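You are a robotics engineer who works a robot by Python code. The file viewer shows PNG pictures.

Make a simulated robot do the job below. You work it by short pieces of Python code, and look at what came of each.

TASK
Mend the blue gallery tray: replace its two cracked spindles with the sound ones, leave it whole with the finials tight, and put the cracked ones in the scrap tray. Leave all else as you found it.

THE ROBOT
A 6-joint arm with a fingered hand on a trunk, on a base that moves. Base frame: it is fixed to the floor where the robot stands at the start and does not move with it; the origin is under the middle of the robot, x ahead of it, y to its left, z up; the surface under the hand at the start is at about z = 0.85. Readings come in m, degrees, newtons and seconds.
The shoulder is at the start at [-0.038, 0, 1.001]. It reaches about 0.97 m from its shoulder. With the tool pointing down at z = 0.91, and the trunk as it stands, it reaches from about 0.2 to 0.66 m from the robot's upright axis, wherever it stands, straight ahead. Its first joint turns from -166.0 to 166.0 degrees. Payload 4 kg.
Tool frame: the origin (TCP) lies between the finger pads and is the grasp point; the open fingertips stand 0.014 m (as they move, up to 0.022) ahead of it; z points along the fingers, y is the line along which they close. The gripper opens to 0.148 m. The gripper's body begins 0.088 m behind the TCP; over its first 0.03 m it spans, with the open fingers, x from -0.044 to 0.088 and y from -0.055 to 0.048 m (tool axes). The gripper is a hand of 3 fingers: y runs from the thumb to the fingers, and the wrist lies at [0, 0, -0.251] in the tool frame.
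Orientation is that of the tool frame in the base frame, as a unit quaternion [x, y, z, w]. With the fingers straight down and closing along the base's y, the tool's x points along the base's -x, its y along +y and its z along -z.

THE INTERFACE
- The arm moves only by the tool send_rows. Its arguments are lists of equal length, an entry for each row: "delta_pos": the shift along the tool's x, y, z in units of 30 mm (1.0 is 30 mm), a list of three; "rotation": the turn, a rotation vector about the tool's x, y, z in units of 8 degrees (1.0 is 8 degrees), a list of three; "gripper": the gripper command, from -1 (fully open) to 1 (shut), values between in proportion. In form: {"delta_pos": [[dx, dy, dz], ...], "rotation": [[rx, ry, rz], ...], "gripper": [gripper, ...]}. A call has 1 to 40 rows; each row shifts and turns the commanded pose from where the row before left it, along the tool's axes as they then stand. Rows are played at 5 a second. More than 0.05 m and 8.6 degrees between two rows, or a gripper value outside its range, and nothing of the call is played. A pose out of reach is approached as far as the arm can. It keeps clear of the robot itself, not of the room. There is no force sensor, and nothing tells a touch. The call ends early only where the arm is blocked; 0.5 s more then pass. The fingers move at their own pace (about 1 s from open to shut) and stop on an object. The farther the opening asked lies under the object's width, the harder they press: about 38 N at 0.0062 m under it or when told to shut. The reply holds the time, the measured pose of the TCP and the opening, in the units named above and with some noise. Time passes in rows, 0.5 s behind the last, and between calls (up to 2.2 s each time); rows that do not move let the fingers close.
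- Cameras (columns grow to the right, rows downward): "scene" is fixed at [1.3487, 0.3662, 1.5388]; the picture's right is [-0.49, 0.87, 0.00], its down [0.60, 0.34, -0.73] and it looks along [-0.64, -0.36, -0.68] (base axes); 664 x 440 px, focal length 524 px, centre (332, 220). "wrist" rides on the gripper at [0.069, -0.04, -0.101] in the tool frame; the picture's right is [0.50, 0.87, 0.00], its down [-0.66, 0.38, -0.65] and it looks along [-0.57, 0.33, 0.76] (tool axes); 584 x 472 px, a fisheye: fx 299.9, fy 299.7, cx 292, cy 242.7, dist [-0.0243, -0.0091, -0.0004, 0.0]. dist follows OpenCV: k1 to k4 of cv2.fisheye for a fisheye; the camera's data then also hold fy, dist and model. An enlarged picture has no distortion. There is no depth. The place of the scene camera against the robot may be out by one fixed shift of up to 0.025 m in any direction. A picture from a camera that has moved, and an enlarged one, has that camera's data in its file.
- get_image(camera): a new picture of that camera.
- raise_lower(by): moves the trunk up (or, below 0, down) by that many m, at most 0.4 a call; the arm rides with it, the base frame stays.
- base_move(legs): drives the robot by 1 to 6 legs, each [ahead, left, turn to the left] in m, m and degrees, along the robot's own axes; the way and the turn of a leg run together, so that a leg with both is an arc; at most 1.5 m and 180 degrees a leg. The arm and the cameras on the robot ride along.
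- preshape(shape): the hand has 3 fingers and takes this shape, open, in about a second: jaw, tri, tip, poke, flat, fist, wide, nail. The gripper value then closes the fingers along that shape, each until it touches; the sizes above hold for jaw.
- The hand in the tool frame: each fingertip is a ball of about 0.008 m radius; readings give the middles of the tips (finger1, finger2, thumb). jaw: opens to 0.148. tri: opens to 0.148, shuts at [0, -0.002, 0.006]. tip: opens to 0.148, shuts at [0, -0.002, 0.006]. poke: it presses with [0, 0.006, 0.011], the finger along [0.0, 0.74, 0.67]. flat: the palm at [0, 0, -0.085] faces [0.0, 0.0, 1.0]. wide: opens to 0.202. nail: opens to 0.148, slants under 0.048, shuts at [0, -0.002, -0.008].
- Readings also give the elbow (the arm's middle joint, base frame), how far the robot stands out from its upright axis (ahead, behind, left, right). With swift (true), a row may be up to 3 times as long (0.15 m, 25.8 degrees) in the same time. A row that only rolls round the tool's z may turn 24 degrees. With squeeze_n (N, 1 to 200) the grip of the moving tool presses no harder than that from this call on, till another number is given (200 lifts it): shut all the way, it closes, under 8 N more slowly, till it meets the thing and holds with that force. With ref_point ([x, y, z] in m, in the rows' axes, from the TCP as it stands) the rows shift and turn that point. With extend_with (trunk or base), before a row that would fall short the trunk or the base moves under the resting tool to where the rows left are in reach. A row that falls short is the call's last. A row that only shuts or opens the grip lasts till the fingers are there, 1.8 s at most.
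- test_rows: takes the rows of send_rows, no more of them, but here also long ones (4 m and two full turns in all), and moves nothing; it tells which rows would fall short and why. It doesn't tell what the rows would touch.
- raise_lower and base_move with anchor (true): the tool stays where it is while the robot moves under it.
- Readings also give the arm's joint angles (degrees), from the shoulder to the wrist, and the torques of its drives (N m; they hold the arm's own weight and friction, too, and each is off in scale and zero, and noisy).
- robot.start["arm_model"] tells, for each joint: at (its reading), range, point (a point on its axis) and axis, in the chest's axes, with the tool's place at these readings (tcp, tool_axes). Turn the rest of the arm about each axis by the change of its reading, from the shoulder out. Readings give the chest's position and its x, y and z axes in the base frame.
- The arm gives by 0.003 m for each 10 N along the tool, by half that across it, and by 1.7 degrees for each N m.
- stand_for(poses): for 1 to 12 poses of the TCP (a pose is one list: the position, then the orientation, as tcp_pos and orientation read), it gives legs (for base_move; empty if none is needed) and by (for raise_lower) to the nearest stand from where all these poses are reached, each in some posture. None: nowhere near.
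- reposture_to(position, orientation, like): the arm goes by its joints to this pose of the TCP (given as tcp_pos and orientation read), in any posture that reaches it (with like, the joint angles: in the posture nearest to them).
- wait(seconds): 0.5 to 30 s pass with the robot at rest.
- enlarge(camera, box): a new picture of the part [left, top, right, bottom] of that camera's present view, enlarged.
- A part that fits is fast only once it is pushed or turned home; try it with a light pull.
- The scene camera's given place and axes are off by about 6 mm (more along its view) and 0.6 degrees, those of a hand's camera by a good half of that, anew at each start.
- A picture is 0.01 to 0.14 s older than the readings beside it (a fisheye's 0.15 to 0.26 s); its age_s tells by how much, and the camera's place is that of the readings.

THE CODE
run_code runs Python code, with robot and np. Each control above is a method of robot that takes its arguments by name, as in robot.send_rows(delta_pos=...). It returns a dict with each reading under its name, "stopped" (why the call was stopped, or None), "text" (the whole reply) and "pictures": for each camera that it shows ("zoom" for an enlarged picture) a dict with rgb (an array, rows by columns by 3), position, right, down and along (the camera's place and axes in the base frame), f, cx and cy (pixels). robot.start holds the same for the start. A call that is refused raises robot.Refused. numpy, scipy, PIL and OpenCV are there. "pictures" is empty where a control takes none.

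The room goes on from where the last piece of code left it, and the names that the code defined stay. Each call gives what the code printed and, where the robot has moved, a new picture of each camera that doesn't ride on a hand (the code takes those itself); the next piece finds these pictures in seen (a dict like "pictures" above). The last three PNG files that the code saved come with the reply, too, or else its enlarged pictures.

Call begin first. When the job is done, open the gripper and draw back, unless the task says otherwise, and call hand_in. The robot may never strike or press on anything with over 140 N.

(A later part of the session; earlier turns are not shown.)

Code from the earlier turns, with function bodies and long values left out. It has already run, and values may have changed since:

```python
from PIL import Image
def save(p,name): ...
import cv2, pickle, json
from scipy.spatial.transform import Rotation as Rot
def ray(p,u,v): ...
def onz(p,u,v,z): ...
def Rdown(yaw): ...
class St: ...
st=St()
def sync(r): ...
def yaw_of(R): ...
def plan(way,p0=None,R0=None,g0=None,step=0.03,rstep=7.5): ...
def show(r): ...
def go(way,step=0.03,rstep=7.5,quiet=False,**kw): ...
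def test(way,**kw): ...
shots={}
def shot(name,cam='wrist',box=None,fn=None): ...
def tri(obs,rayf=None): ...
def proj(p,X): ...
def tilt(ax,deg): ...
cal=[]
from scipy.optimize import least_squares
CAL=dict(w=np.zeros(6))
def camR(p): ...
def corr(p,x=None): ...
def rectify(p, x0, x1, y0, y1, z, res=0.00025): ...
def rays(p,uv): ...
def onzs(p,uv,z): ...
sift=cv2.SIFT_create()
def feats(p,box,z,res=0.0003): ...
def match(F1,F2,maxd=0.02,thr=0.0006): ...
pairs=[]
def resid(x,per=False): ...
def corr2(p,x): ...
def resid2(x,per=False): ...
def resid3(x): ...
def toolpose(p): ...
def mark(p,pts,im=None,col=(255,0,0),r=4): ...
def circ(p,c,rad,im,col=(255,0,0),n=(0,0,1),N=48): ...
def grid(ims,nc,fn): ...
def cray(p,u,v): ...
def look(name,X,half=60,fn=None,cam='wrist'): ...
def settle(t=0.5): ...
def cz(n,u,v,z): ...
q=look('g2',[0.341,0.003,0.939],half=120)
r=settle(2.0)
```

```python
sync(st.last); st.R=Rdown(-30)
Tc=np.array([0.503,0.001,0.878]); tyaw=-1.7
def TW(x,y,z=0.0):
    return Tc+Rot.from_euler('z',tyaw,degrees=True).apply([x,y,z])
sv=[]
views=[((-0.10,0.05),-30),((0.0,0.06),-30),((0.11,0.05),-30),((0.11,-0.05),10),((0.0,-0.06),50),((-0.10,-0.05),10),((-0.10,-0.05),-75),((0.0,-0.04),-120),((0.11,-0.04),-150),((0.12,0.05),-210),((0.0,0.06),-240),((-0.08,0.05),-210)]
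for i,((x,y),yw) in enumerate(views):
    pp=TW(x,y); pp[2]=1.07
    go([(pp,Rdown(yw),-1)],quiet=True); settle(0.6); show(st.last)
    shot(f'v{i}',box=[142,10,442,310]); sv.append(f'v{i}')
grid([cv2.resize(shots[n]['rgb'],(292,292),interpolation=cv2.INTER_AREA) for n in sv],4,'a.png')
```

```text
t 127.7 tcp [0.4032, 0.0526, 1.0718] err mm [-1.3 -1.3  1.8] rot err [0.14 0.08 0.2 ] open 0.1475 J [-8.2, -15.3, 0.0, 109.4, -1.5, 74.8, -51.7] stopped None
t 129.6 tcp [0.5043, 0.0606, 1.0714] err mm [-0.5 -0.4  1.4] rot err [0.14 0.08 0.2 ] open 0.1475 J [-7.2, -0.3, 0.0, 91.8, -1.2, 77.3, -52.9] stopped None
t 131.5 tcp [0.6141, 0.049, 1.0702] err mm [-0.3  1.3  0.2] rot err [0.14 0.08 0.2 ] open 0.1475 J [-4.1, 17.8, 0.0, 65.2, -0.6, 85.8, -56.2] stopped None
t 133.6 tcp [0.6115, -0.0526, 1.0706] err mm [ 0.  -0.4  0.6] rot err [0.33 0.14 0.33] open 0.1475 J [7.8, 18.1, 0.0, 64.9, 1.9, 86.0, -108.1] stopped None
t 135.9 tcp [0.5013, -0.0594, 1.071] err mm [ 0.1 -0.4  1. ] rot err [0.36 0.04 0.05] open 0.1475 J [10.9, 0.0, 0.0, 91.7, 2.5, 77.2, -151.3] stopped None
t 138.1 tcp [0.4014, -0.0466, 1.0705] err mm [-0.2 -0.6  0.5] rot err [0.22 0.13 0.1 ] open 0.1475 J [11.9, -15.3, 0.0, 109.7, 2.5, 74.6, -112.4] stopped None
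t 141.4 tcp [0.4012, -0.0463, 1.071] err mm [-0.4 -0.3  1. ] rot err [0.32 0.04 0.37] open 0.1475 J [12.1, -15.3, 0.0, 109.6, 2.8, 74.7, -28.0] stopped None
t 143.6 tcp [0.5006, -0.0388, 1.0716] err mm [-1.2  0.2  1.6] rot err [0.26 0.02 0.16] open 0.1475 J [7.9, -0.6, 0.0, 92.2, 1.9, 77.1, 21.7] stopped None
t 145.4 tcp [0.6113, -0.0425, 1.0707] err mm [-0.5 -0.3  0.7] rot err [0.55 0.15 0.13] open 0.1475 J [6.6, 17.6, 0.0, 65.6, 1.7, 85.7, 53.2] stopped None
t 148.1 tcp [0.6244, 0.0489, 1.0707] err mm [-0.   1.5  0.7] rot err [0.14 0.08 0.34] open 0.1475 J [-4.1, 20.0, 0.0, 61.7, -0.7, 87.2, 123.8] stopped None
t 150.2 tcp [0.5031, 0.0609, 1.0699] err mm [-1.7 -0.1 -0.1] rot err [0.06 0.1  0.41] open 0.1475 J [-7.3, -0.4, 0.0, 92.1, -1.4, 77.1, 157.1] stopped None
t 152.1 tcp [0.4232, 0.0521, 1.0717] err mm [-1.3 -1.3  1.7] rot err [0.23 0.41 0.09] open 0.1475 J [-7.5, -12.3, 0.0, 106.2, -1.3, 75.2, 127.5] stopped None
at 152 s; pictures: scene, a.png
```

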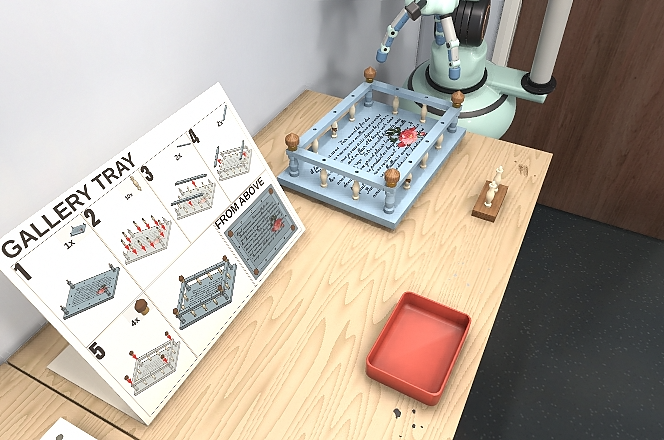

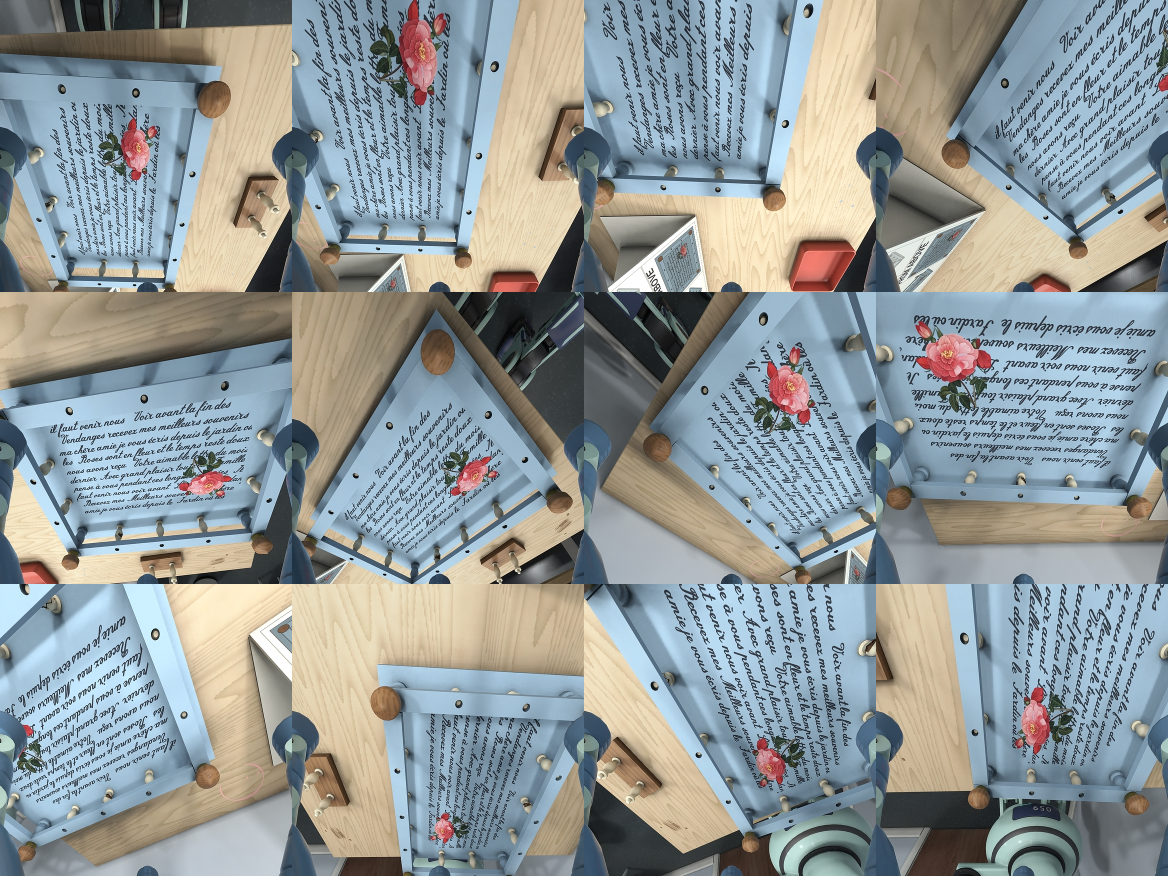

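```python
box=(0.36,0.65,-0.095,0.10); ZF=0.8785
FF={n:feats(corr(shots[n]),box,ZF) for n in sv}
pairs2=[]
for i,a in enumerate(sv):
    for b in sv[i+1:]:
        ij=match(FF[a],FF[b],maxd=0.008)
        if ij is not None and len(ij)>25:
            ij=ij[np.random.permutation(len(ij))[:80]]
            pairs2.append((a,b,proj(corr(shots[a]),FF[a][0][ij[:,0]]),proj(corr(shots[b]),FF[b][0][ij[:,1]])))
print(len(pairs2))
def resid4(x):
    C={n:corr(shots[n],CAL['w']+x[6*i:6*i+6]) for i,n in enumerate(sv)}; out=[]
    for a,b,ua,ub in pairs2: out.append(((onzs(C[a],ua,x[-1])-onzs(C[b],ub,x[-1]))[:,:2]*1000).ravel())
    X=x[:-1].reshape(-1,6)
    return np.r_[np.concatenate(out),(X*[150,150,150,300,300,300]).ravel()]
x0=np.r_[np.zeros(6*len(sv)),ZF]; print(resid4(x0).std())
s4=least_squares(resid4,x0,x_scale=0.001,max_nfev=20,loss='soft_l1',f_scale=0.3); print(resid4(s4.x)[:-72].std(),s4.x[-1])
X=s4.x[:-1].reshape(-1,6); print('mean',np.degrees(X.mean(0)[:3]),X.mean(0)[3:]*1000)
for n,x in zip(sv,X):
    M=camR(shots[n]); print(n,'cam rot',np.degrees(x[:3]).round(2),'cam t',(x[3:]*1000).round(2),'world t',(M@x[3:]*1000).round(2))
SV={n:corr(shots[n],CAL['w']+x) for n,x in zip(sv,X)}
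def mosaic(z,box,res,names):
    ims=np.array([rectify(SV[n],*box,z,res) for n in names]).astype(float); ims[ims.sum(3)==0]=np.nan
    return np.nan_to_num(np.nanmedian(ims,0)).astype(np.uint8)
import warnings; warnings.filterwarnings('ignore')
Image.fromarray(mosaic(0.9395,(0.32,0.69,-0.135,0.135),0.0003,sv)).save('a.png')
```

```text
66
1.0452369286217877
0.11161092019600731 0.8783501334370756
mean [ 0.3469 -0.0751 -0.0668] [0.6927 1.1189 0.8503]
v0 cam rot [ 0.33 -0.1  -0.11] cam t [-0.21  0.39  0.74] world t [ 0.78 -0.21 -0.31]
v1 cam rot [ 0.26 -0.07 -0.02] cam t [1.01 1.26 1.01] world t [1.61 1.02 0.05]
v2 cam rot [ 0.3  -0.07 -0.08] cam t [ 1.13 -0.45  0.76] world t [ 0.16  1.13 -0.87]
v3 cam rot [ 0.33 -0.04 -0.1 ] cam t [0.79 0.99 0.76] world t [0.44 1.41 0.08]
v4 cam rot [ 0.4  -0.08 -0.08] cam t [0.01 1.06 1.45] world t [ 0.29  1.73 -0.39]
v5 cam rot [ 0.31 -0.11 -0.04] cam t [0.64 0.86 0.46] world t [0.31 1.1  0.21]
v6 cam rot [ 0.31 -0.09 -0.04] cam t [0.22 1.54 0.5 ] world t [ 1.22 -0.89  0.62]
v7 cam rot [ 0.39 -0.12 -0.08] cam t [0.56 1.62 0.39] world t [ 0.56 -1.48  0.76]
v8 cam rot [ 0.35 -0.08 -0.11] cam t [-0.2   1.04  1.53] world t [-1.06 -1.44 -0.49]
v9 cam rot [ 0.4  -0.12 -0.07] cam t [0.98 2.12 1.48] world t [-2.57 -1.    0.27]
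v10 cam rot [ 0.39  0.03 -0.06] cam t [ 1.39  1.9  -0.39] world t [-1.72 -0.62  1.54]
v11 cam rot [ 0.39 -0.05 -0.01] cam t [1.98 1.11 1.52] world t [-1.83 -1.98 -0.42]
at 152 s; pictures: a.png
```

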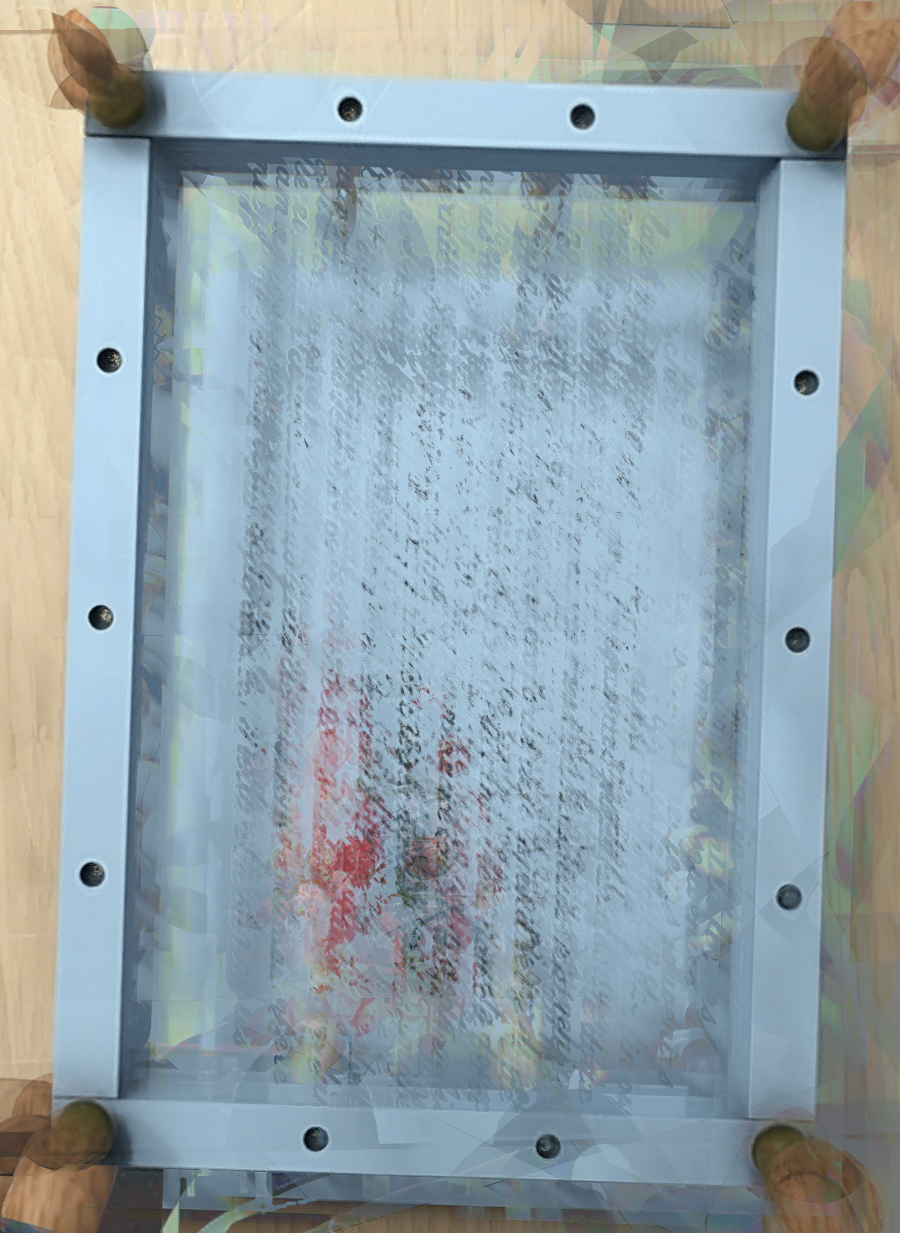

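```python
allv=cal+sv; allp=[(a,b,ua[:30],ub[:30]) for a,b,ua,ub in pairs+pairs2]
def resid5(x):
    X=x[7:].reshape(-1,6)
    C={n:corr(shots[n],x[:6]+X[i]) for i,n in enumerate(allv)}; out=[]
    for a,b,ua,ub in allp: out.append(((onzs(C[a],ua,x[6])-onzs(C[b],ub,x[6]))[:,:2]*1000).ravel())
    return np.r_[np.concatenate(out),(X*[400,400,400,500,500,500]).ravel()]
x0=np.r_[CAL['w']+np.r_[np.radians([.35,-.1,0]),0,.001,.001],ZF,np.zeros(6*len(allv))]
s5=least_squares(resid5,x0,x_scale=0.001,max_nfev=12,loss='soft_l1',f_scale=0.4)
print(resid5(s5.x)[:-6*len(allv)].std(),np.degrees(s5.x[:3]),s5.x[3:7]*1000)
X=s5.x[7:].reshape(-1,6); print(np.degrees(X[:,:3].std(0)),X[:,3:].std(0)*1000)
CAL['w']=s5.x[:6].copy(); ZF=s5.x[6]
SV={n:corr(shots[n],CAL['w']+x) for n,x in zip(allv,X) if n in sv}
for n,x in zip(allv,X):
    M=camR(shots[n]); C0=corr(shots[n]); C1=corr(shots[n],CAL['w']+x)
    tcp=shots[n]['tcp']; 
    d=M@x[3:]+np.cross(M@x[:3],tcp-C0['position'])
    print(n,tcp,round(yaw_of(Rot.from_quat(shots[n]['q']))),'true-read at tcp mm',(d*1000).round(2),np.degrees(M@x[:3]).round(2))
def find_hole(im,u,v,rad,srch=8):
    g=cv2.GaussianBlur(im.astype(np.float32).mean(2),(0,0),0.8); t=np.linspace(0,2*np.pi,48,endpoint=False)
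    from scipy.ndimage import map_coordinates as mc
    def sc(a):
        o=mc(g,[a[1]+(a[2]+1.2)*np.sin(t),a[0]+(a[2]+1.2)*np.cos(t)],order=1); i=mc(g,[a[1]+(a[2]-1.2)*np.sin(t),a[0]+(a[2]-1.2)*np.cos(t)],order=1)
        return -np.mean(np.tanh((o-i)/50))
    best=min(((sc([u+a,v+b,rad]),u+a,v+b) for a in range(-srch,srch+1) for b in range(-srch,srch+1)))
    from scipy.optimize import minimize
    m=minimize(sc,[best[1],best[2],rad],method='Nelder-Mead',options=dict(xatol=0.02,fatol=1e-4,initial_simplex=np.array([best[1],best[2],rad])+np.vstack([np.zeros(3),np.eye(3)*0.7])))
    return m.x,-m.fun
def hole_at(p,X,rad=0.00375,res=0.0002,srch=0.003):
    h=0.004+rad+srch; im=rectify(p,X[0]-h,X[0]+h,X[1]-h,X[1]+h,X[2],res)
    if (im.sum(2)==0).any(): return None,0,0
    c=h/res-0.5; a,s=find_hole(im,c,c,rad/res,int(srch/res))
    return np.array([X[0]+h-res*(a[1]+.5),X[1]+h-res*(a[0]+.5),X[2]]),s,a[2]*res
HT=[(x,y) for y in(.105,-.105) for x in(-.0775,0,.0775)]+[(x,y) for x in(.155,-.155) for y in(.035,-.035)]
Tc=np.array([0.5017,0.0004,ZF]); tyaw=-1.85
HP=[]
for x,y in HT:
    obs=[];rs=[]
    for n in sv:
        Xh,sc_,rr_=hole_at(SV[n],TW(x,y,0.060))
        if sc_>0.55 and abs(rr_-0.00375)<0.0005: obs.append((SV[n],*proj(SV[n],Xh)[0])); rs.append(rr_)
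    Pp,e=tri(obs); HP.append(Pp); print((x,y),len(obs),Pp,e.round(2),np.mean(rs))
```

```text
0.08098033680777376 [ 0.2391 -0.122  -0.2581] [ -1.6255   1.9127   9.4527 879.074 ]
[0.0282 0.0294 0.0333] [0.3687 0.5044 0.649 ]
c0 [ 0.4703 -0.0598  1.0382] -120 true-read at tcp mm [ 0.09  0.38 -0.88] [ 0.07 -0.01  0.01]
c1 [ 0.4705 -0.0988  1.0486] -120 true-read at tcp mm [-0.18  0.46  0.23] [ 0.02  0.   -0.02]
c2 [ 0.4785 -0.0199  1.1389] -120 true-read at tcp mm [ 0.17 -0.77 -0.34] [-0.06 -0.    0.03]
c3 [0.4808 0.03   1.0597] -120 true-read at tcp mm [0.59 0.07 0.5 ] [-0.03 -0.    0.03]
c4 [ 0.4808 -0.0891  1.0595] -120 true-read at tcp mm [ 0.27 -0.14  0.2 ] [0.01 0.01 0.03]
c5 [ 0.5398 -0.0885  1.0494] -165 true-read at tcp mm [0.58 0.85 0.4 ] [ 0.02 -0.02 -0.08]
c6 [ 0.5504 -0.1085  1.0506] 150 true-read at tcp mm [-0.78  0.1   0.61] [-0.05  0.02 -0.05]
c7 [ 0.499  -0.109   1.0586] 150 true-read at tcp mm [-1.13 -0.06 -0.32] [0.01 0.01 0.06]
c8 [ 0.5004 -0.1091  1.0799] 105 true-read at tcp mm [-0.17  0.35  0.26] [-0.02 -0.   -0.07]
c9 [ 0.44   -0.0905  1.05  ] -75 true-read at tcp mm [ 0.15 -0.38 -0.41] [ 0.01 -0.02  0.05]
c10 [ 0.4298 -0.1099  1.0393] -30 true-read at tcp mm [-0.39  0.18  1.33] [-0.01 -0.    0.03]
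c11 [ 0.471  -0.1099  1.0589] -30 true-read at tcp mm [-0.7  -0.23 -0.89] [ 0.    0.04 -0.04]
c12 [ 0.3993 -0.1094  1.06  ] -30 true-read at tcp mm [ 0.88 -0.64 -0.01] [-0.03  0.   -0.05]
c13 [ 0.4596 -0.1095  1.0794] 15 true-read at tcp mm [-0.07 -0.52  0.36] [-0.02 -0.02  0.01]
c14 [ 0.4791 -0.1001  1.0809] 55 true-read at tcp mm [0.06 0.49 0.02] [0.01 0.01 0.02]
v0 [0.4032 0.0526 1.0718] -30 true-read at tcp mm [-0.37 -0.34 -0.28] [-0.02 -0.03  0.02]
v1 [0.5043 0.0606 1.0714] -30 true-read at tcp mm [0.79 0.71 0.06] [ 0.02 -0.06 -0.04]
v2 [0.6141 0.049  1.0702] -30 true-read at tcp mm [-0.65  0.26 -0.96] [0.01 0.01 0.  ]
v3 [ 0.6115 -0.0526  1.0706] 10 true-read at tcp mm [-0.14 -0.28  0.01] [-0.   -0.01  0.05]
v4 [ 0.5013 -0.0594  1.071 ] 50 true-read at tcp mm [ 0.89  0.02 -0.6 ] [-0.02  0.    0.01]
v5 [ 0.4014 -0.0466  1.0705] 10 true-read at tcp mm [-0.2   0.12  0.22] [ 0.02 -0.02 -0.03]
v6 [ 0.4012 -0.0463  1.071 ] -75 true-read at tcp mm [-0.32  0.32  0.67] [-0.   -0.04 -0.02]
v7 [ 0.5006 -0.0388  1.0716] -120 true-read at tcp mm [-0.09  0.67  0.58] [ 0.02  0.02 -0.02]
v8 [ 0.6113 -0.0425  1.0707] -150 true-read at tcp mm [-0.6   0.3  -0.59] [0.01 0.02 0.03]
v9 [0.6244 0.0489 1.0707] 150 true-read at tcp mm [-0.04 -0.27  0.01] [ 0.02 -0.02 -0.03]
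v10 [0.5031 0.0609 1.0699] 120 true-read at tcp mm [ 0.83 -0.87  1.42] [-0.05  0.02  0.06]
v11 [0.4232 0.0521 1.0717] 150 true-read at tcp mm [ 0.56 -0.79 -0.52] [-0.02 -0.03 -0.02]
Traceback (most recent call last):
  File "code26", line 42, in <module>
    Pp,e=tri(obs); HP.append(Pp); print((x,y),len(obs),Pp,e.round(2),np.mean(rs))
         ~~~^^^^^
  File "code8", line 7, in tri
    x=np.linalg.solve(A,b)
numpy.linalg.LinAlgError: Singular matrix
at 152 s; pictures: none, as the robot has not moved
```

```python
for x,y in HT[:2]:
    for n in sv:
        print(n,hole_at(SV[n],TW(x,y,0.060)))
```

```text
v0 (None, 0, 0)
v1 (None, 0, 0)
v2 (None, 0, 0)
v3 (None, 0, 0)
v4 (None, 0, 0)
v5 (None, 0, 0)
v6 (None, 0, 0)
v7 (None, 0, 0)
v8 (None, 0, 0)
v9 (array([0.4268, 0.1083, 0.9391]), np.float64(0.8112780451774597), np.float64(0.003669372921869169))
v10 (None, 0, 0)
v11 (None, 0, 0)
v0 (None, 0, 0)
v1 (None, 0, 0)
v2 (None, 0, 0)
v3 (None, 0, 0)
v4 (None, 0, 0)
v5 (None, 0, 0)
v6 (None, 0, 0)
v7 (None, 0, 0)
v8 (None, 0, 0)
v9 (None, 0, 0)
v10 (None, 0, 0)
v11 (array([0.5056, 0.1053, 0.9391]), np.float64(0.9838988780975342), np.float64(0.0037705469002819285))
at 152 s; pictures: none, as the robot has not moved
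```

```python
def inview(p,X,m=5):
    uv=proj(p,X); H,W=p['rgb'].shape[:2]
    return bool(((uv[:,0]>m)&(uv[:,0]<W-m)&(uv[:,1]>m)&(uv[:,1]<H-m)).all() and ((np.atleast_2d(X)-p['position'])@p['along']>0).all())
def hole_at(p,X,rad=0.00375,res=0.0002,srch=0.003):
    h=0.004+rad+srch
    if not inview(p,np.array(X)+(rad+0.001)*np.array([[1,0,0],[-1,0,0],[0,1,0],[0,-1,0]])): return None,0,0
    im=rectify(p,X[0]-h,X[0]+h,X[1]-h,X[1]+h,X[2],res)
    c=h/res-0.5; a,s=find_hole(im,c,c,rad/res,int(srch/res))
    return np.array([X[0]+h-res*(a[1]+.5),X[1]+h-res*(a[0]+.5),X[2]]),s,a[2]*res
HP=[]
for x,y in HT:
    obs=[];rs=[]
    for n in sv:
        Xh,sc_,rr_=hole_at(SV[n],TW(x,y,0.060))
        if sc_>0.6 and abs(rr_-0.00375)<0.0005: obs.append((SV[n],*proj(SV[n],Xh)[0])); rs.append(rr_)
    Pp,e=tri(obs); HP.append(Pp); print((x,y),len(obs),Pp,e.round(2),np.mean(rs))
HP=np.array(HP)
def fit2d(A,B,scale=False):
    a=A-A.mean(0); b=B-B.mean(0); za=a[:,0]+1j*a[:,1]; zb=b[:,0]+1j*b[:,1]; k=(za.conj()*zb).sum()/(abs(za)**2).sum()
    s_=abs(k); k=k if scale else k/s_
    t=(B.mean(0)@[1,1j])-k*(A.mean(0)@[1,1j]); e=(A@[1,1j])*k+t-B@[1,1j]
    return np.degrees(np.angle(k)),np.array([t.real,t.imag]),s_,e
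yw,t,s_,e=fit2d(np.array(HT),HP[:,:2],True); print(yw,t,s_,(e*1000).round(2),HP[:,2].mean()-ZF)
```

```text
(-0.0775, 0.105) 7 [0.4285 0.1079 0.9406] [0.12 0.02 0.11 0.05 0.04 0.03 0.06] 0.0037448349589949237
(0, 0.105) 7 [0.5055 0.105  0.9407] [0.13 0.08 0.12 0.07 0.05 0.16 0.06] 0.003701227031995143
(0.0775, 0.105) 8 [0.5827 0.1021 0.9407] [0.18 0.17 0.09 0.09 0.17 0.02 0.08 0.1 ] 0.0037275361963728885
(-0.0775, -0.105) 6 [ 0.4209 -0.1011  0.9406] [0.02 0.01 0.02 0.01 0.07 0.07] 0.003749228184368404
(0, -0.105) 7 [ 0.4979 -0.1039  0.9406] [0.   0.02 0.02 0.03 0.08 0.03 0.08] 0.0037434807433645426
(0.0775, -0.105) 9 [ 0.5751 -0.1068  0.9406] [0.11 0.03 0.01 0.07 0.04 0.02 0.1  0.03 0.08] 0.003752302571665483
(0.155, 0.035) 8 [0.6576 0.0296 0.9405] [0.06 0.05 0.05 0.06 0.04 0.03 0.04 0.03] 0.003688953092830246
(0.155, -0.035) 9 [ 0.6551 -0.04    0.9406] [0.05 0.08 0.07 0.11 0.07 0.07 0.09 0.05 0.07] 0.003702780447370136
(-0.155, 0.035) 6 [0.3488 0.0411 0.9406] [0.02 0.17 0.05 0.1  0.04 0.1 ] 0.00369011532686392
(-0.155, -0.035) 5 [ 0.3462 -0.0286  0.9405] [0.03 0.06 0.09 0.   0.04] 0.0037348688859428956
-2.1167694766538157 [0.5018 0.0005] 0.9962691059880454 [ 0.06+0.04j  0.16+0.1j   0.15+0.12j -0.04-0.1j   0.04-0.08j  0.04-0.04j -0.21+0.06j -0.21+0.01j  0.01-0.04j  0.  -0.06j] 0.061522250571442116
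at 152 s; pictures: none, as the robot has not moved
```

```python
Tc=np.array([0.5018,0.0005,ZF]); tyaw=-2.117; RT=Rot.from_euler('z',tyaw,degrees=True)
A_,B_=0.1544,0.1046; HR=0.0615
def WT(X): return RT.inv().apply(np.array(X)-Tc)
# nominal mount
Ms=[];ts=[]
for n in allv:
    p=shots[n]; Rt=Rot.from_quat(p['q']); Ms.append((Rt.inv()*Rot.from_matrix(camR(p))).as_quat()); ts.append(Rt.inv().apply(p['position']-p['tcp']))
MR=Rot.from_quat(Ms).mean(); Mt=np.mean(ts,0); print(MR.as_matrix(),Mt,np.std(ts,0))
def tool_of(p):
    Rt=Rot.from_matrix(camR(p))*MR.inv(); return np.array(p['position'])-Rt.apply(Mt),Rt
def rectT(p,x0,x1,y0,y1,z,res=0.00025):
    ys=y1-res*(np.arange(int(round((y1-y0)/res)))+.5); xs=x1-res*(np.arange(int(round((x1-x0)/res)))+.5)
    Y,X=np.meshgrid(ys,xs); Pts=Tc+RT.apply(np.stack([X.ravel(),Y.ravel(),np.full(X.size,z)],1))
    uv=(proj(p,Pts)-0.5); uv[(Pts-p['position'])@p['along']<0.01]=-100
    uv=uv.astype(np.float32).reshape(X.shape+(2,))
    return cv2.remap(np.ascontiguousarray(p['rgb']),uv[...,0],uv[...,1],cv2.INTER_CUBIC)
TB=(-0.135,0.135,-0.085,0.085); TRES=0.0003
ims=np.array([rectT(SV[n],*TB,0,TRES) for n in sv]).astype(float); ims[ims.sum(3)==0]=np.nan
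REF=np.nan_to_num(np.nanmedian(ims,0)).astype(np.uint8); Image.fromarray(REF).save('a.png')
def featsT(im):
    g=cv2.cvtColor(im,cv2.COLOR_RGB2GRAY); k,d=sift.detectAndCompute(g,None)
    if len(k)<3: return None
    pt=np.array([a.pt for a in k])-0.25
    return np.stack([TB[1]-TRES*(pt[:,1]+.5),TB[3]-TRES*(pt[:,0]+.5),0*pt[:,0]],1),d
FREF=featsT(REF); print(len(FREF[0]))
def applyfix(p,x):
    q=corr(p); tp,_=tool_of(p); Rr=Rot.from_rotvec(x[3:6])
    q['position']=tp+x[:3]+Rr.apply(q['position']-tp)
    for k in('right','down','along'): q[k]=Rr.apply(q[k])
    return q
def localize(p,maxd=0.02):
    q=corr(p); F=featsT(rectT(q,*TB,0,TRES)); ij=None if F is None else match(F,FREF,maxd=maxd,thr=0.0005)
    if ij is None or len(ij)<12: return None,0,0
    uv=proj(q,Tc+RT.apply(F[0][ij[:,0]])); Xw=Tc+RT.apply(FREF[0][ij[:,1]])
    def f(x): return np.r_[((onzs(applyfix(p,x),uv,ZF)-Xw)[:,:2]*1000/0.3).ravel(),np.degrees(x[3:5])/0.02]
    s=least_squares(f,np.zeros(6),x_scale=0.001,loss='soft_l1')
    return s.x,len(ij),f(s.x)[:-2].std()*0.3
st.fix=np.zeros(6)
def loc(quiet=False,fn=None):
    p0=shot('_f'); q=corr(p0)
    G=np.array([TW(x,y) for x in np.linspace(-.11,.11,12) for y in np.linspace(-.06,.06,7)])
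    uv=proj(q,G); d=np.linalg.norm(G-q['position'],axis=1); ok=(uv[:,0]>90)&(uv[:,0]<494)&(uv[:,1]>5)&(uv[:,1]<330)
    if ok.sum()==0: print('no print in view'); return None
    w=ok/d**4; c=(uv*w[:,None]).sum(0)/w.sum(); h=115
    u=min(max(c[0],h+30),584-h-30); v=min(max(c[1],h+5),472-h)
    p=shot('_l',box=[u-h,v-h,u+h,v+h],fn=fn)
    x,n,e=localize(p)
    if x is None: x,n,e=localize(p0)
    if x is None: print('loc failed'); return None
    st.fix=x; tp,Rt=tool_of(p); st.tp=tp+x[:3]; st.tR=Rot.from_rotvec(x[3:])*Rt
    if not quiet: print('loc n',n,'rms %.2f'%e,'fix mm',(x[:3]*1000).round(2),'deg',np.degrees(x[3:]).round(2),'tray xyz mm',(WT(st.tp)*1000).round(2),'yaw %.2f'%(yaw_of(st.tR)-tyaw))
    return st.tp,st.tR
def RD(y): return Rdown(y+tyaw)
POST=dict(B=(-A_,B_),A=(A_,B_),C=(-A_,-B_),D=(A_,-B_))
go([(None,Rdown(-140),None),(TW(*POST['B'],0.13),RD(-65),0.2)]); settle(); loc(fn='b.png')
for d in ([0.0005,0,0],[0.0005,0,0],[0.0005,0,0],[-0.0005,0,0],[-0.0005,0,0],[0,0.0005,0],[0,0.0005,0],[0,0.0005,0],[0,-0.0005,0],[0,-0.0005,0],[0,0,-0.0005],[0,0,-0.0005]):
    go([(st.p+RT.apply(d),None,None)],quiet=True); settle(); print((WT(st.p)*1000).round(2),end=' '); loc()
```

```text
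[[ 0.5    -0.6554 -0.5661]
 [ 0.866   0.3786  0.3266]
 [ 0.0003 -0.6536  0.7569]] [ 0.069  -0.0396 -0.101 ] [0.0009 0.0009 0.0008]
4844
t 156.5 tcp [0.3505, 0.1104, 1.0109] err mm [-0.9 -0.3  1.8] rot err [0.13 0.19 0.37] open 0.058 J [-22.0, -18.5, 0.0, 123.6, -4.3, 64.6, 0.3] stopped None
loc n 901 rms 0.09 fix mm [-0.09  0.27 -0.34] deg [ 0.02  0.03 -0.01] tray xyz mm [-154.6   103.8   131.87] yaw -64.77
[-153.9  104.6  130. ] loc n 911 rms 0.10 fix mm [-0.02  0.27 -0.32] deg [ 0.03  0.03 -0.04] tray xyz mm [-154.55  103.78  131.89] yaw -64.81
[-153.4  104.6  130. ] loc n 933 rms 0.09 fix mm [-0.41 -1.43  0.53] deg [-0.03  0.03  0.01] tray xyz mm [-153.2   103.41  131.96] yaw -64.81
[-152.9  104.6  130. ] loc n 906 rms 0.10 fix mm [-0.33 -1.44  0.53] deg [-0.03  0.03  0.02] tray xyz mm [-153.22  103.4   131.95] yaw -64.81
[-153.4  104.6  130. ] loc n 900 rms 0.09 fix mm [-0.4  -1.33  0.54] deg [-0.03  0.03  0.01] tray xyz mm [-153.19  103.42  131.97] yaw -64.82
[-153.9  104.6  130. ] loc n 922 rms 0.10 fix mm [ 0.7  -0.06  0.73] deg [ 0.03 -0.01  0.08] tray xyz mm [-154.03  102.94  131.95] yaw -64.82
[-153.9  105.1  130. ] loc n 909 rms 0.09 fix mm [ 1.3  -0.3   0.76] deg [ 0.04 -0.    0.08] tray xyz mm [-154.55  103.84  131.92] yaw -64.82
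[-153.9  105.6  130. ] loc n 897 rms 0.09 fix mm [ 1.3  -0.32  0.76] deg [ 0.05 -0.    0.09] tray xyz mm [-154.55  103.82  131.92] yaw -64.82
[-153.9  106.1  130. ] loc n 911 rms 0.09 fix mm [1.66 0.22 0.99] deg [0.01 0.01 0.03] tray xyz mm [-154.23  105.18  131.86] yaw -64.81
[-153.9  105.6  130. ] loc n 874 rms 0.10 fix mm [ 0.07 -0.61  0.79] deg [-0.01  0.04  0.02] tray xyz mm [-153.72  104.27  131.87] yaw -64.81
[-153.9  105.1  130. ] loc n 902 rms 0.10 fix mm [ 0.15 -0.61  0.79] deg [-0.01  0.04  0.02] tray xyz mm [-153.74  104.26  131.87] yaw -64.81
[-153.9  105.1  129.5] loc n 897 rms 0.10 fix mm [ 0.83 -1.72  1.02] deg [0.01 0.02 0.03] tray xyz mm [-154.59  103.77  131.89] yaw -64.81
[-153.9  105.1  129. ] loc n 900 rms 0.10 fix mm [1.42 0.14 0.66] deg [0.05 0.03 0.1 ] tray xyz mm [-154.62  103.77  130.79] yaw -64.80
at 168 s; pictures: scene, a.png, b.png
```

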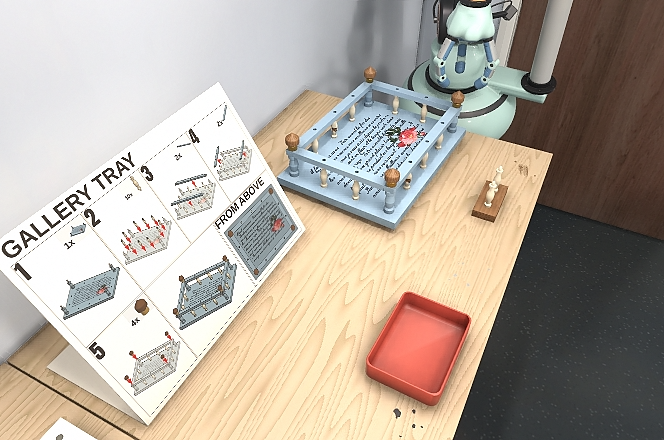

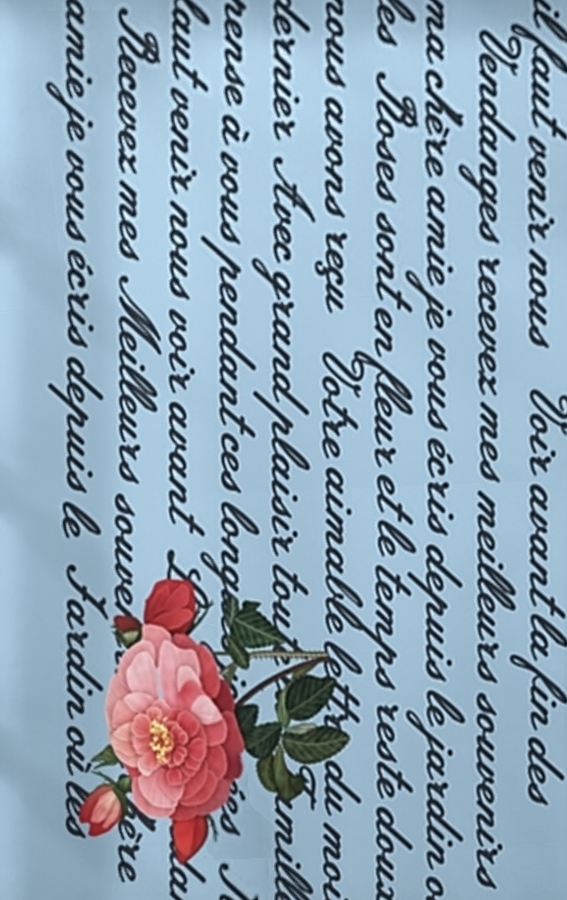

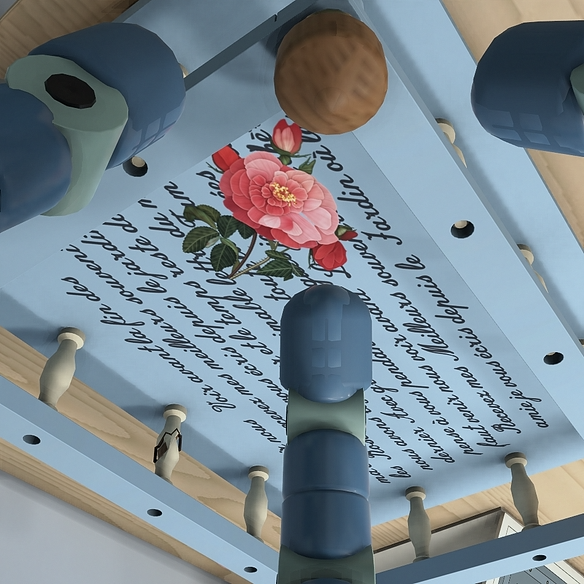

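```python
Mt=np.array([0.0693,-0.040,-0.101])
go([(TW(0,0,0.13),RD(-65),0.0),(TW(0,0,0.11),RD(-15),0.0),(None,RD(55),None)],quiet=True)
data=[]
for y in (45,0,-45,-90,-135,-180,-225,-255):
    go([(None,RD(y),None)],quiet=True); settle(); print(st.last['joint angles'],end=' '); loc(); data.append((st.tp.copy(),st.tR,st.last['joint angles'],np.array(st.last['tcp_pos'])))
Am=np.vstack([np.hstack([np.eye(3)[:2,:2],R.as_matrix()[:2,:2]]) for p_,R,_,_ in data]); bm=np.concatenate([p_[:2] for p_,*_ in data])
sol=np.linalg.lstsq(Am,bm,rcond=None)[0]; print(sol*1000,((Am@sol-bm)*1000).round(2))
print([ (R.apply([0,0,1])[:2]*57.3).round(2) for _,R,_,_ in data])
print(np.mean([d[0]-d[3] for d in data],0)*1000)
```

```text
[1.8, 1.7, 0.0, 103.0, 0.7, 64.0, -135.2] loc n 617 rms 0.08 fix mm [ 0.9  -0.96 -0.25] deg [-0.   -0.01 -0.02] tray xyz mm [ -0.28   0.57 110.52] yaw 45.22
[1.7, 1.8, 0.0, 102.8, 0.6, 64.2, -90.0] loc n 680 rms 0.09 fix mm [-0.24 -0.49  0.18] deg [ 0.01  0.07 -0.07] tray xyz mm [ -0.11   0.43 111.04] yaw 0.11
[1.7, 1.7, 0.0, 102.9, 0.5, 64.0, -45.3] loc n 631 rms 0.09 fix mm [ 0.73  0.03 -0.13] deg [ 0.01 -0.    0.02] tray xyz mm [  0.1    0.14 111.05] yaw -44.54
[1.8, 1.7, 0.0, 102.8, 0.7, 64.2, -0.2] loc n 753 rms 0.09 fix mm [-0.17 -1.34  0.85] deg [ 0.    0.02 -0.05] tray xyz mm [ -0.09   0.03 111.06] yaw -89.75
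[1.7, 1.7, 0.0, 102.9, 0.6, 64.0, 45.0] loc n 606 rms 0.09 fix mm [ 0.43 -0.39  0.49] deg [ 0.02 -0.02  0.03] tray xyz mm [ -0.06   0.01 111.07] yaw -134.87
[1.7, 1.7, 0.0, 102.9, 0.6, 64.0, 90.0] loc n 765 rms 0.09 fix mm [ 1.2  -0.66  0.14] deg [-0.01 -0.05 -0.02] tray xyz mm [ -0.25  -0.08 111.06] yaw 180.14
[1.8, 1.8, 0.0, 102.8, 0.6, 64.3, 134.7] loc n 734 rms 0.09 fix mm [ 0.45 -0.75  0.72] deg [ 0.01 -0.02  0.03] tray xyz mm [ -1.07  -0.33 111.02] yaw 135.35
[1.9, 1.7, 0.0, 102.9, 0.8, 64.1, 164.6] loc n 711 rms 0.10 fix mm [ 0.44 -0.72  0.67] deg [-0.   -0.01 -0.07] tray xyz mm [ -0.98  -0.23 111.02] yaw 105.34
[501.4636   0.5927  -0.101    0.394 ] [-0.28 -0.13 -0.13  0.05 -0.08  0.15  0.14 -0.05 -0.08 -0.28 -0.2  -0.23  0.38  0.18  0.25  0.3 ]
[array([0.02, 0.32]), array([-0.05,  0.17]), array([0.07, 0.1 ]), array([0.03, 0.29]), array([0.04, 0.2 ]), array([0.1 , 0.21]), array([-0.22,  0.15]), array([-0.08,  0.33])]
[0.0365 0.0295 0.3155]
at 188 s; pictures: scene, 339_zoom.png, 343_zoom.png, 347_zoom.png
```

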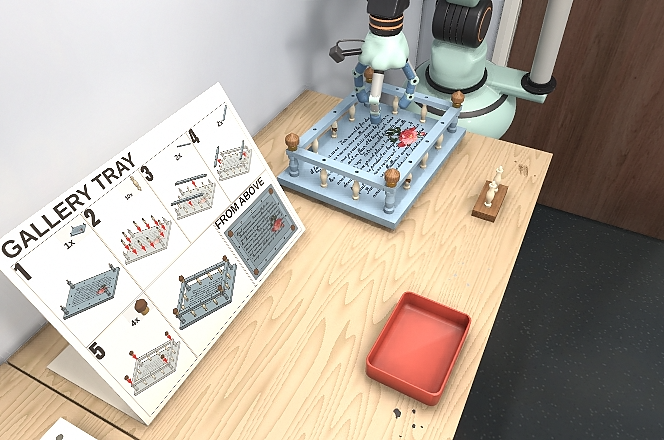

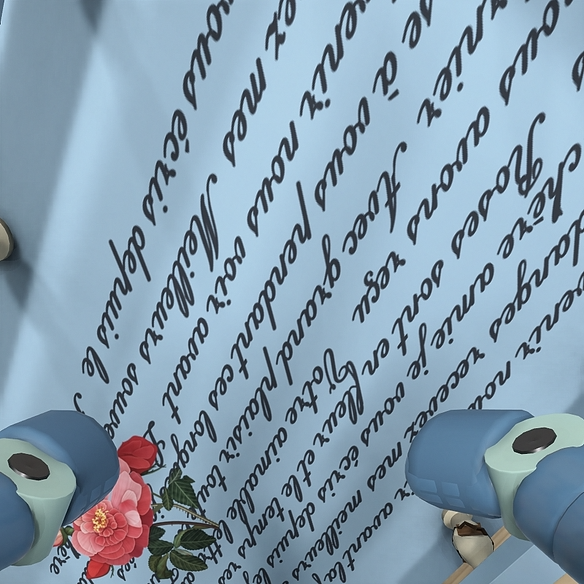

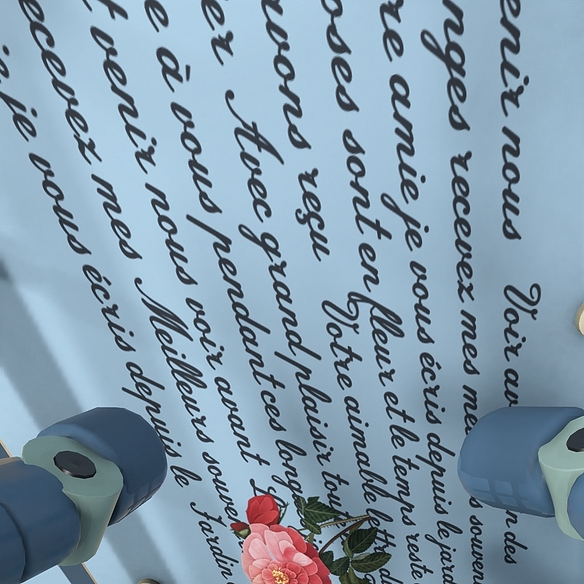

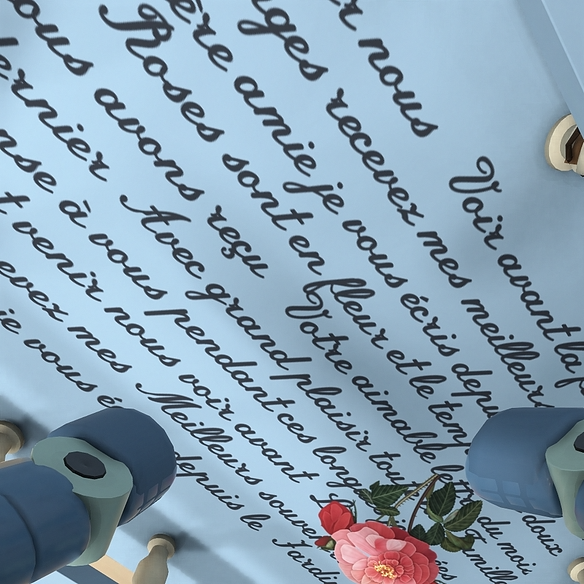

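```python
Mt=np.array([0.0692,-0.0397,-0.101])
st.p=st.p+np.array([-0.0004,0.0,0.0009]); st.R=Rot.from_euler('xz',[0.2,0.25],degrees=True)*st.R
def fx(p): return applyfix(p,st.fix)
def vrect(p,X,w=0.025,z0=-0.005,z1=0.105,res=0.00015):
    "vertical plane through X (world), facing the camera; z from the tray floor"
    d=np.array(X)-p['position']; d[2]=0; d/=np.linalg.norm(d); r=np.array([d[1],-d[0],0])
    a=-w+res*(np.arange(int(round(2*w/res)))+.5); z=ZF+z1-res*(np.arange(int(round((z1-z0)/res)))+.5)
    Aa,Z=np.meshgrid(a,z); Pts=np.array([X[0],X[1],0])+Aa.ravel()[:,None]*r+Z.ravel()[:,None]*np.array([0,0,1.])
    uv=(proj(p,Pts)-0.5).astype(np.float32).reshape(Z.shape+(2,))
    im=cv2.remap(np.ascontiguousarray(p['rgb']),uv[...,0],uv[...,1],cv2.INTER_CUBIC)
    for zz in range(int(np.ceil(z0*200)),int(z1*200)+1):
        v=int((z1-zz*0.005)/res); cv2.line(im,(0,v),(14 if zz%2==0 else 7,v),(255,0,0),1)
        if zz%2==0: cv2.putText(im,str(zz*5),(16,v+4),0,0.4,(255,0,0),1,cv2.LINE_AA)
    for k in range(-int(w*200),int(w*200)+1):
        u=int((w+k*0.005)/res); cv2.line(im,(u,0),(u,16 if k==0 else 8),(255,0,0),1); cv2.line(im,(u,im.shape[0]-1),(u,im.shape[0]-(16 if k==0 else 8)),(255,0,0),1)
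    return im
go([(TW(0.0,0.0,0.11),RD(-150),0.0),(None,RD(-25),None),(TW(0.0,0.0,0.06),RD(-25),0.6)],quiet=True); settle(); loc(); shot('x',fn='a.png')
out=[]
for X in (TW(*POST['A'],0.05),TW(*POST['D'],0.05),TW(0.1544,0.035,0.03),TW(0.077,0.1046,0.03)):
    p=fx(look('x',X,half=55)); out.append(vrect(p,X,w=0.022))
grid(out,4,'b.png')
```

```text
loc n 324 rms 0.10 fix mm [-0.98 -2.    0.27] deg [0.   0.01 0.02] tray xyz mm [-0.26  0.85 59.54] yaw -25.25
at 195 s; pictures: scene, a.png, b.png
```

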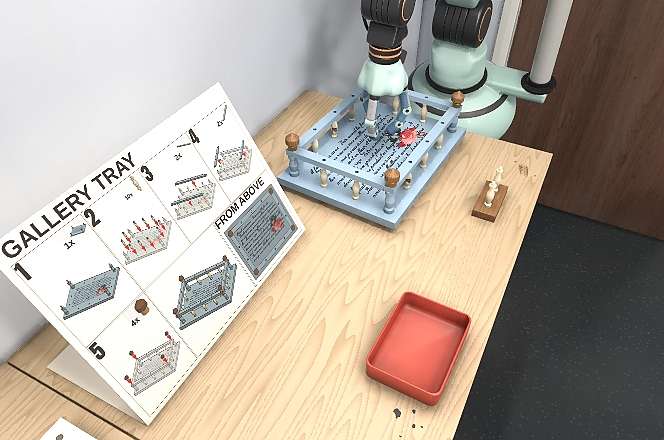

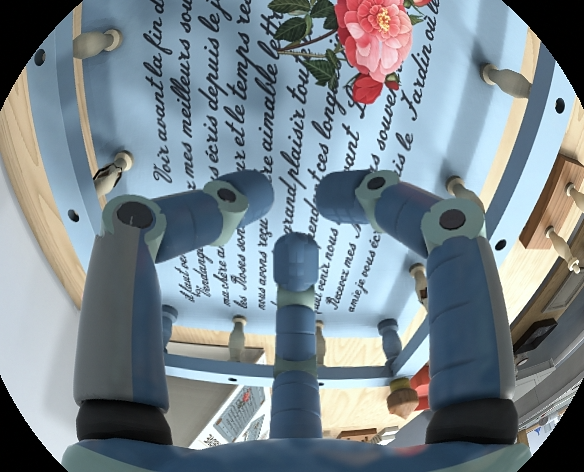

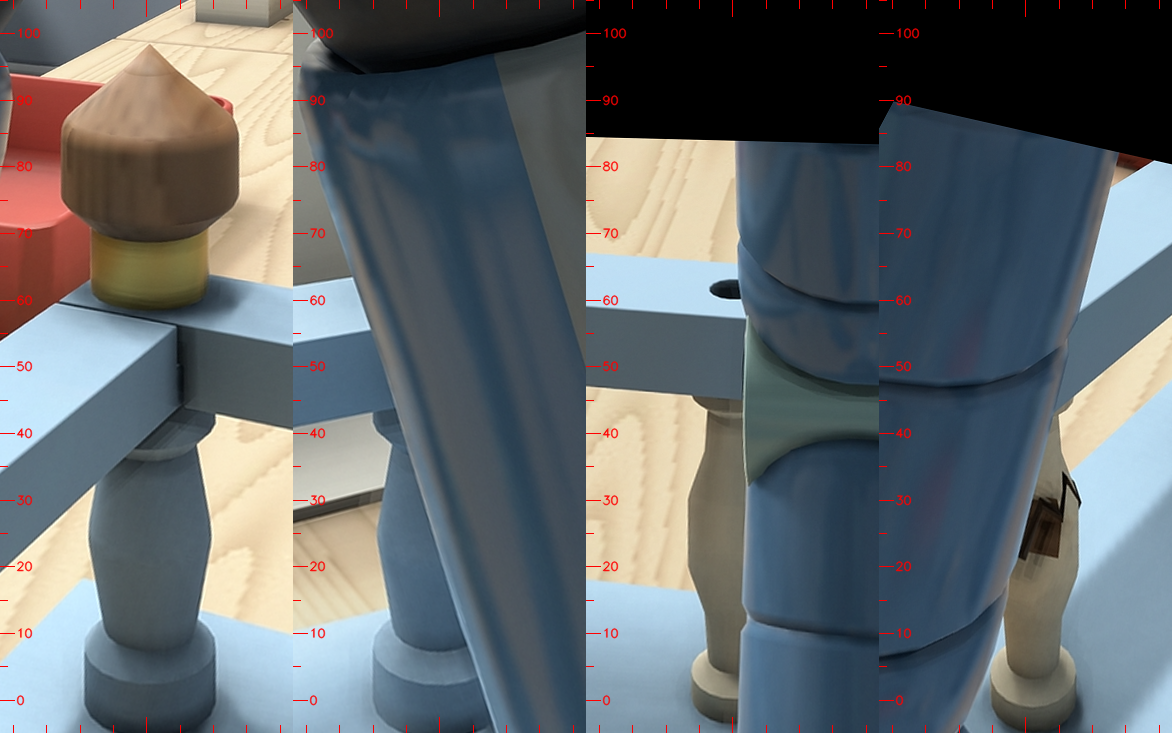

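```python
def servo(X,R=None,tol=0.0005,n=6,ztol=0.0008,quiet=True):
    "X: wanted true TCP in the tray-fixed world"
    for i in range(n):
        settle(); 
        if loc(quiet=True) is None: raise RuntimeError('no loc')
        e=np.array(X)-st.tp; er=np.zeros(3) if R is None else (R*st.tR.inv()).as_rotvec()
        if not quiet: print('  e',(e*1000).round(2),np.degrees(er).round(2))
        if (np.hypot(*e[:2])<tol and abs(e[2])<ztol and np.degrees(np.abs(er)).max()<0.3) or i==n-1: break
        if np.linalg.norm(e)>0.015: raise RuntimeError('big servo error %s'%e)
        k=1.0 if np.linalg.norm(e)>0.002 else 0.7
        go([(st.p+k*e,Rot.from_rotvec(er*(0.8 if np.degrees(np.abs(er)).max()>0.25 else 0))*st.R,None,0.004)],quiet=True)
    print('servo',i,'left mm',(e*1000).round(2),'deg',np.degrees(er).round(2),'fix',(st.fix[:3]*1000).round(1),np.degrees(st.fix[5]).round(2))
    return e
def roll(deg,dz=0.0,rate=8.0,g=None,quiet=True,**kw):
    "turn by deg about the tool axis, + = anticlockwise seen from above"
    n=int(np.ceil(abs(deg)/rate-1e-9)); g=st.g if g is None else g
    while n>0:
        m=min(n,40); a=deg*m/n; z=dz*m/n
        r=robot.send_rows(delta_pos=[[0,0,-z/m/0.03]]*m,rotation=[[0,0,-a/m/8]]*m,gripper=[g]*m,**kw)
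        st.p=st.p+st.R.apply([0,0,-z]); st.R=st.R*Rot.from_euler('z',-a,degrees=True); st.g=g; st.last=r
        if r['stopped']: print(r['text']); sync(r); raise RuntimeError('stopped')
        deg-=a; dz-=z; n-=m
    if not quiet: show(r)
    return r
def J6(): return st.last['joint angles'][6]
def info(tag=''):
    r=st.last; print(tag,'t',r['clock'],'err',((np.array(r['tcp_pos'])-st.p)*1000).round(1),'J6',r['joint angles'][6],'open',r['opening'],'tq',r['joint torques'],'tips',(np.array(r['fingertips'])*1000).round(1).tolist())
go([(TW(0,0,0.13),None,None),(TW(*POST['B'],0.13),RD(-65),0.35),(TW(*POST['B'],0.10),None,None,0.01),(TW(*POST['B'],0.0875),None,None,0.004)],quiet=True)
servo(TW(*POST['B'],0.0875),RD(-65),quiet=False); info()
p=fx(look('x',TW(*POST['B'],0.075),half=60)); im=p['rgb'].copy()
for z,rad in ((0.0615,0.0088),(0.077,0.0133),(0.086,0.0133),(0.098,0.0005)): circ(p,TW(*POST['B'],z),rad,im)
Image.fromarray(im).save('a.png')
go([(None,None,1)],squeeze_n=30,quiet=True); settle(1.0); info(); loc()
p=fx(look('x',TW(*POST['B'],0.075),half=60,fn='b.png'))
```

```text
e [-0.3   0.45 -0.25] [-0.12  0.07 -0.01]
  e [-0.29  0.38  0.7 ] [-0.11  0.08 -0.01]
servo 1 left mm [-0.29  0.38  0.7 ] deg [-0.11  0.08 -0.01] fix [ 1.6 -0.3  0.8] -0.02
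 t 200.6 err [-1.4 -0.4 -1.7] J6 1.0 open 0.0483 tq [-0.84, -6.7, -1.09, -5.92, 0.1, -0.04, -0.14] tips [[28.1, 16.1, 6.0], [-28.1, 15.2, 4.8], [-0.8, -31.4, 5.3]]
 t 203.1 err [-1.5 -0.7 -2.2] J6 1.0 open 0.022 tq [-0.86, -7.22, -0.8, -6.84, 0.3, -0.32, -0.16] tips [[15.6, 9.1, 4.8], [-16.1, 8.5, 5.0], [0.4, -17.1, 5.5]]
loc n 637 rms 0.09 fix mm [ 0.93 -1.46  0.79] deg [-0.04 -0.02  0.06] tray xyz mm [-154.18  103.96   86.42] yaw -64.97
at 203 s; pictures: scene, a.png, b.png
```

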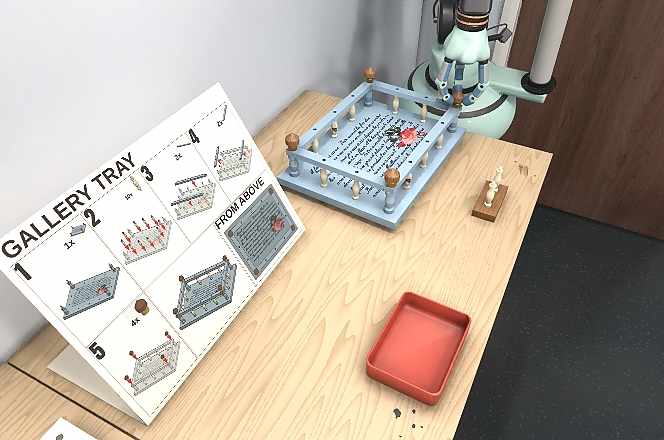

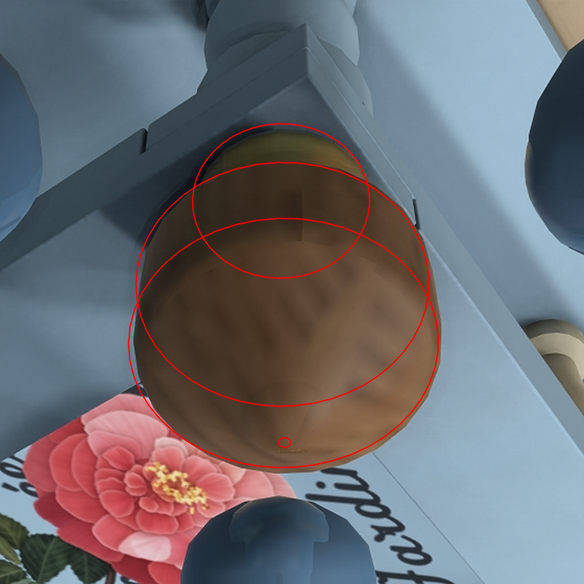

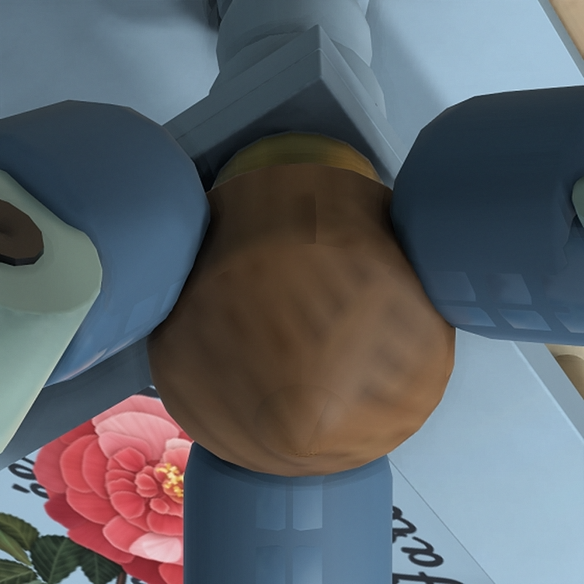

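```python
for k in range(3):
    roll(15,rate=4); info()
loc()
p=fx(look('x',TW(*POST['B'],0.075),half=60,fn='b.png'))
```

```text
t 204.8 err [-1.5  0.1 -1.7] J6 -13.5 open 0.0219 tq [-0.15, -9.07, -0.16, -8.23, 0.14, -0.03, -0.25] tips [[14.9, 9.1, 4.4], [-16.7, 8.0, 5.3], [0.4, -17.1, 5.5]]
 t 206.0 err [ 0.9  0.7 -1.7] J6 -28.2 open 0.0219 tq [-1.2, -7.97, -0.57, -7.9, 0.54, 0.13, -0.22] tips [[15.5, 8.8, 5.6], [-16.0, 8.5, 4.6], [0.4, -17.1, 5.5]]
 t 207.3 err [ 0.9  0.2 -1.4] J6 -43.3 open 0.022 tq [-1.01, -7.92, -0.44, -7.51, 0.31, 0.5, -0.18] tips [[16.5, 8.1, 5.3], [-15.6, 9.3, 4.8], [0.4, -17.1, 5.5]]
loc n 274 rms 0.09 fix mm [ 1.3  -1.76  0.23] deg [ 0.02 -0.01  0.01] tray xyz mm [-153.05  103.75   86.56] yaw -20.33
at 207 s; pictures: scene, b.png
```

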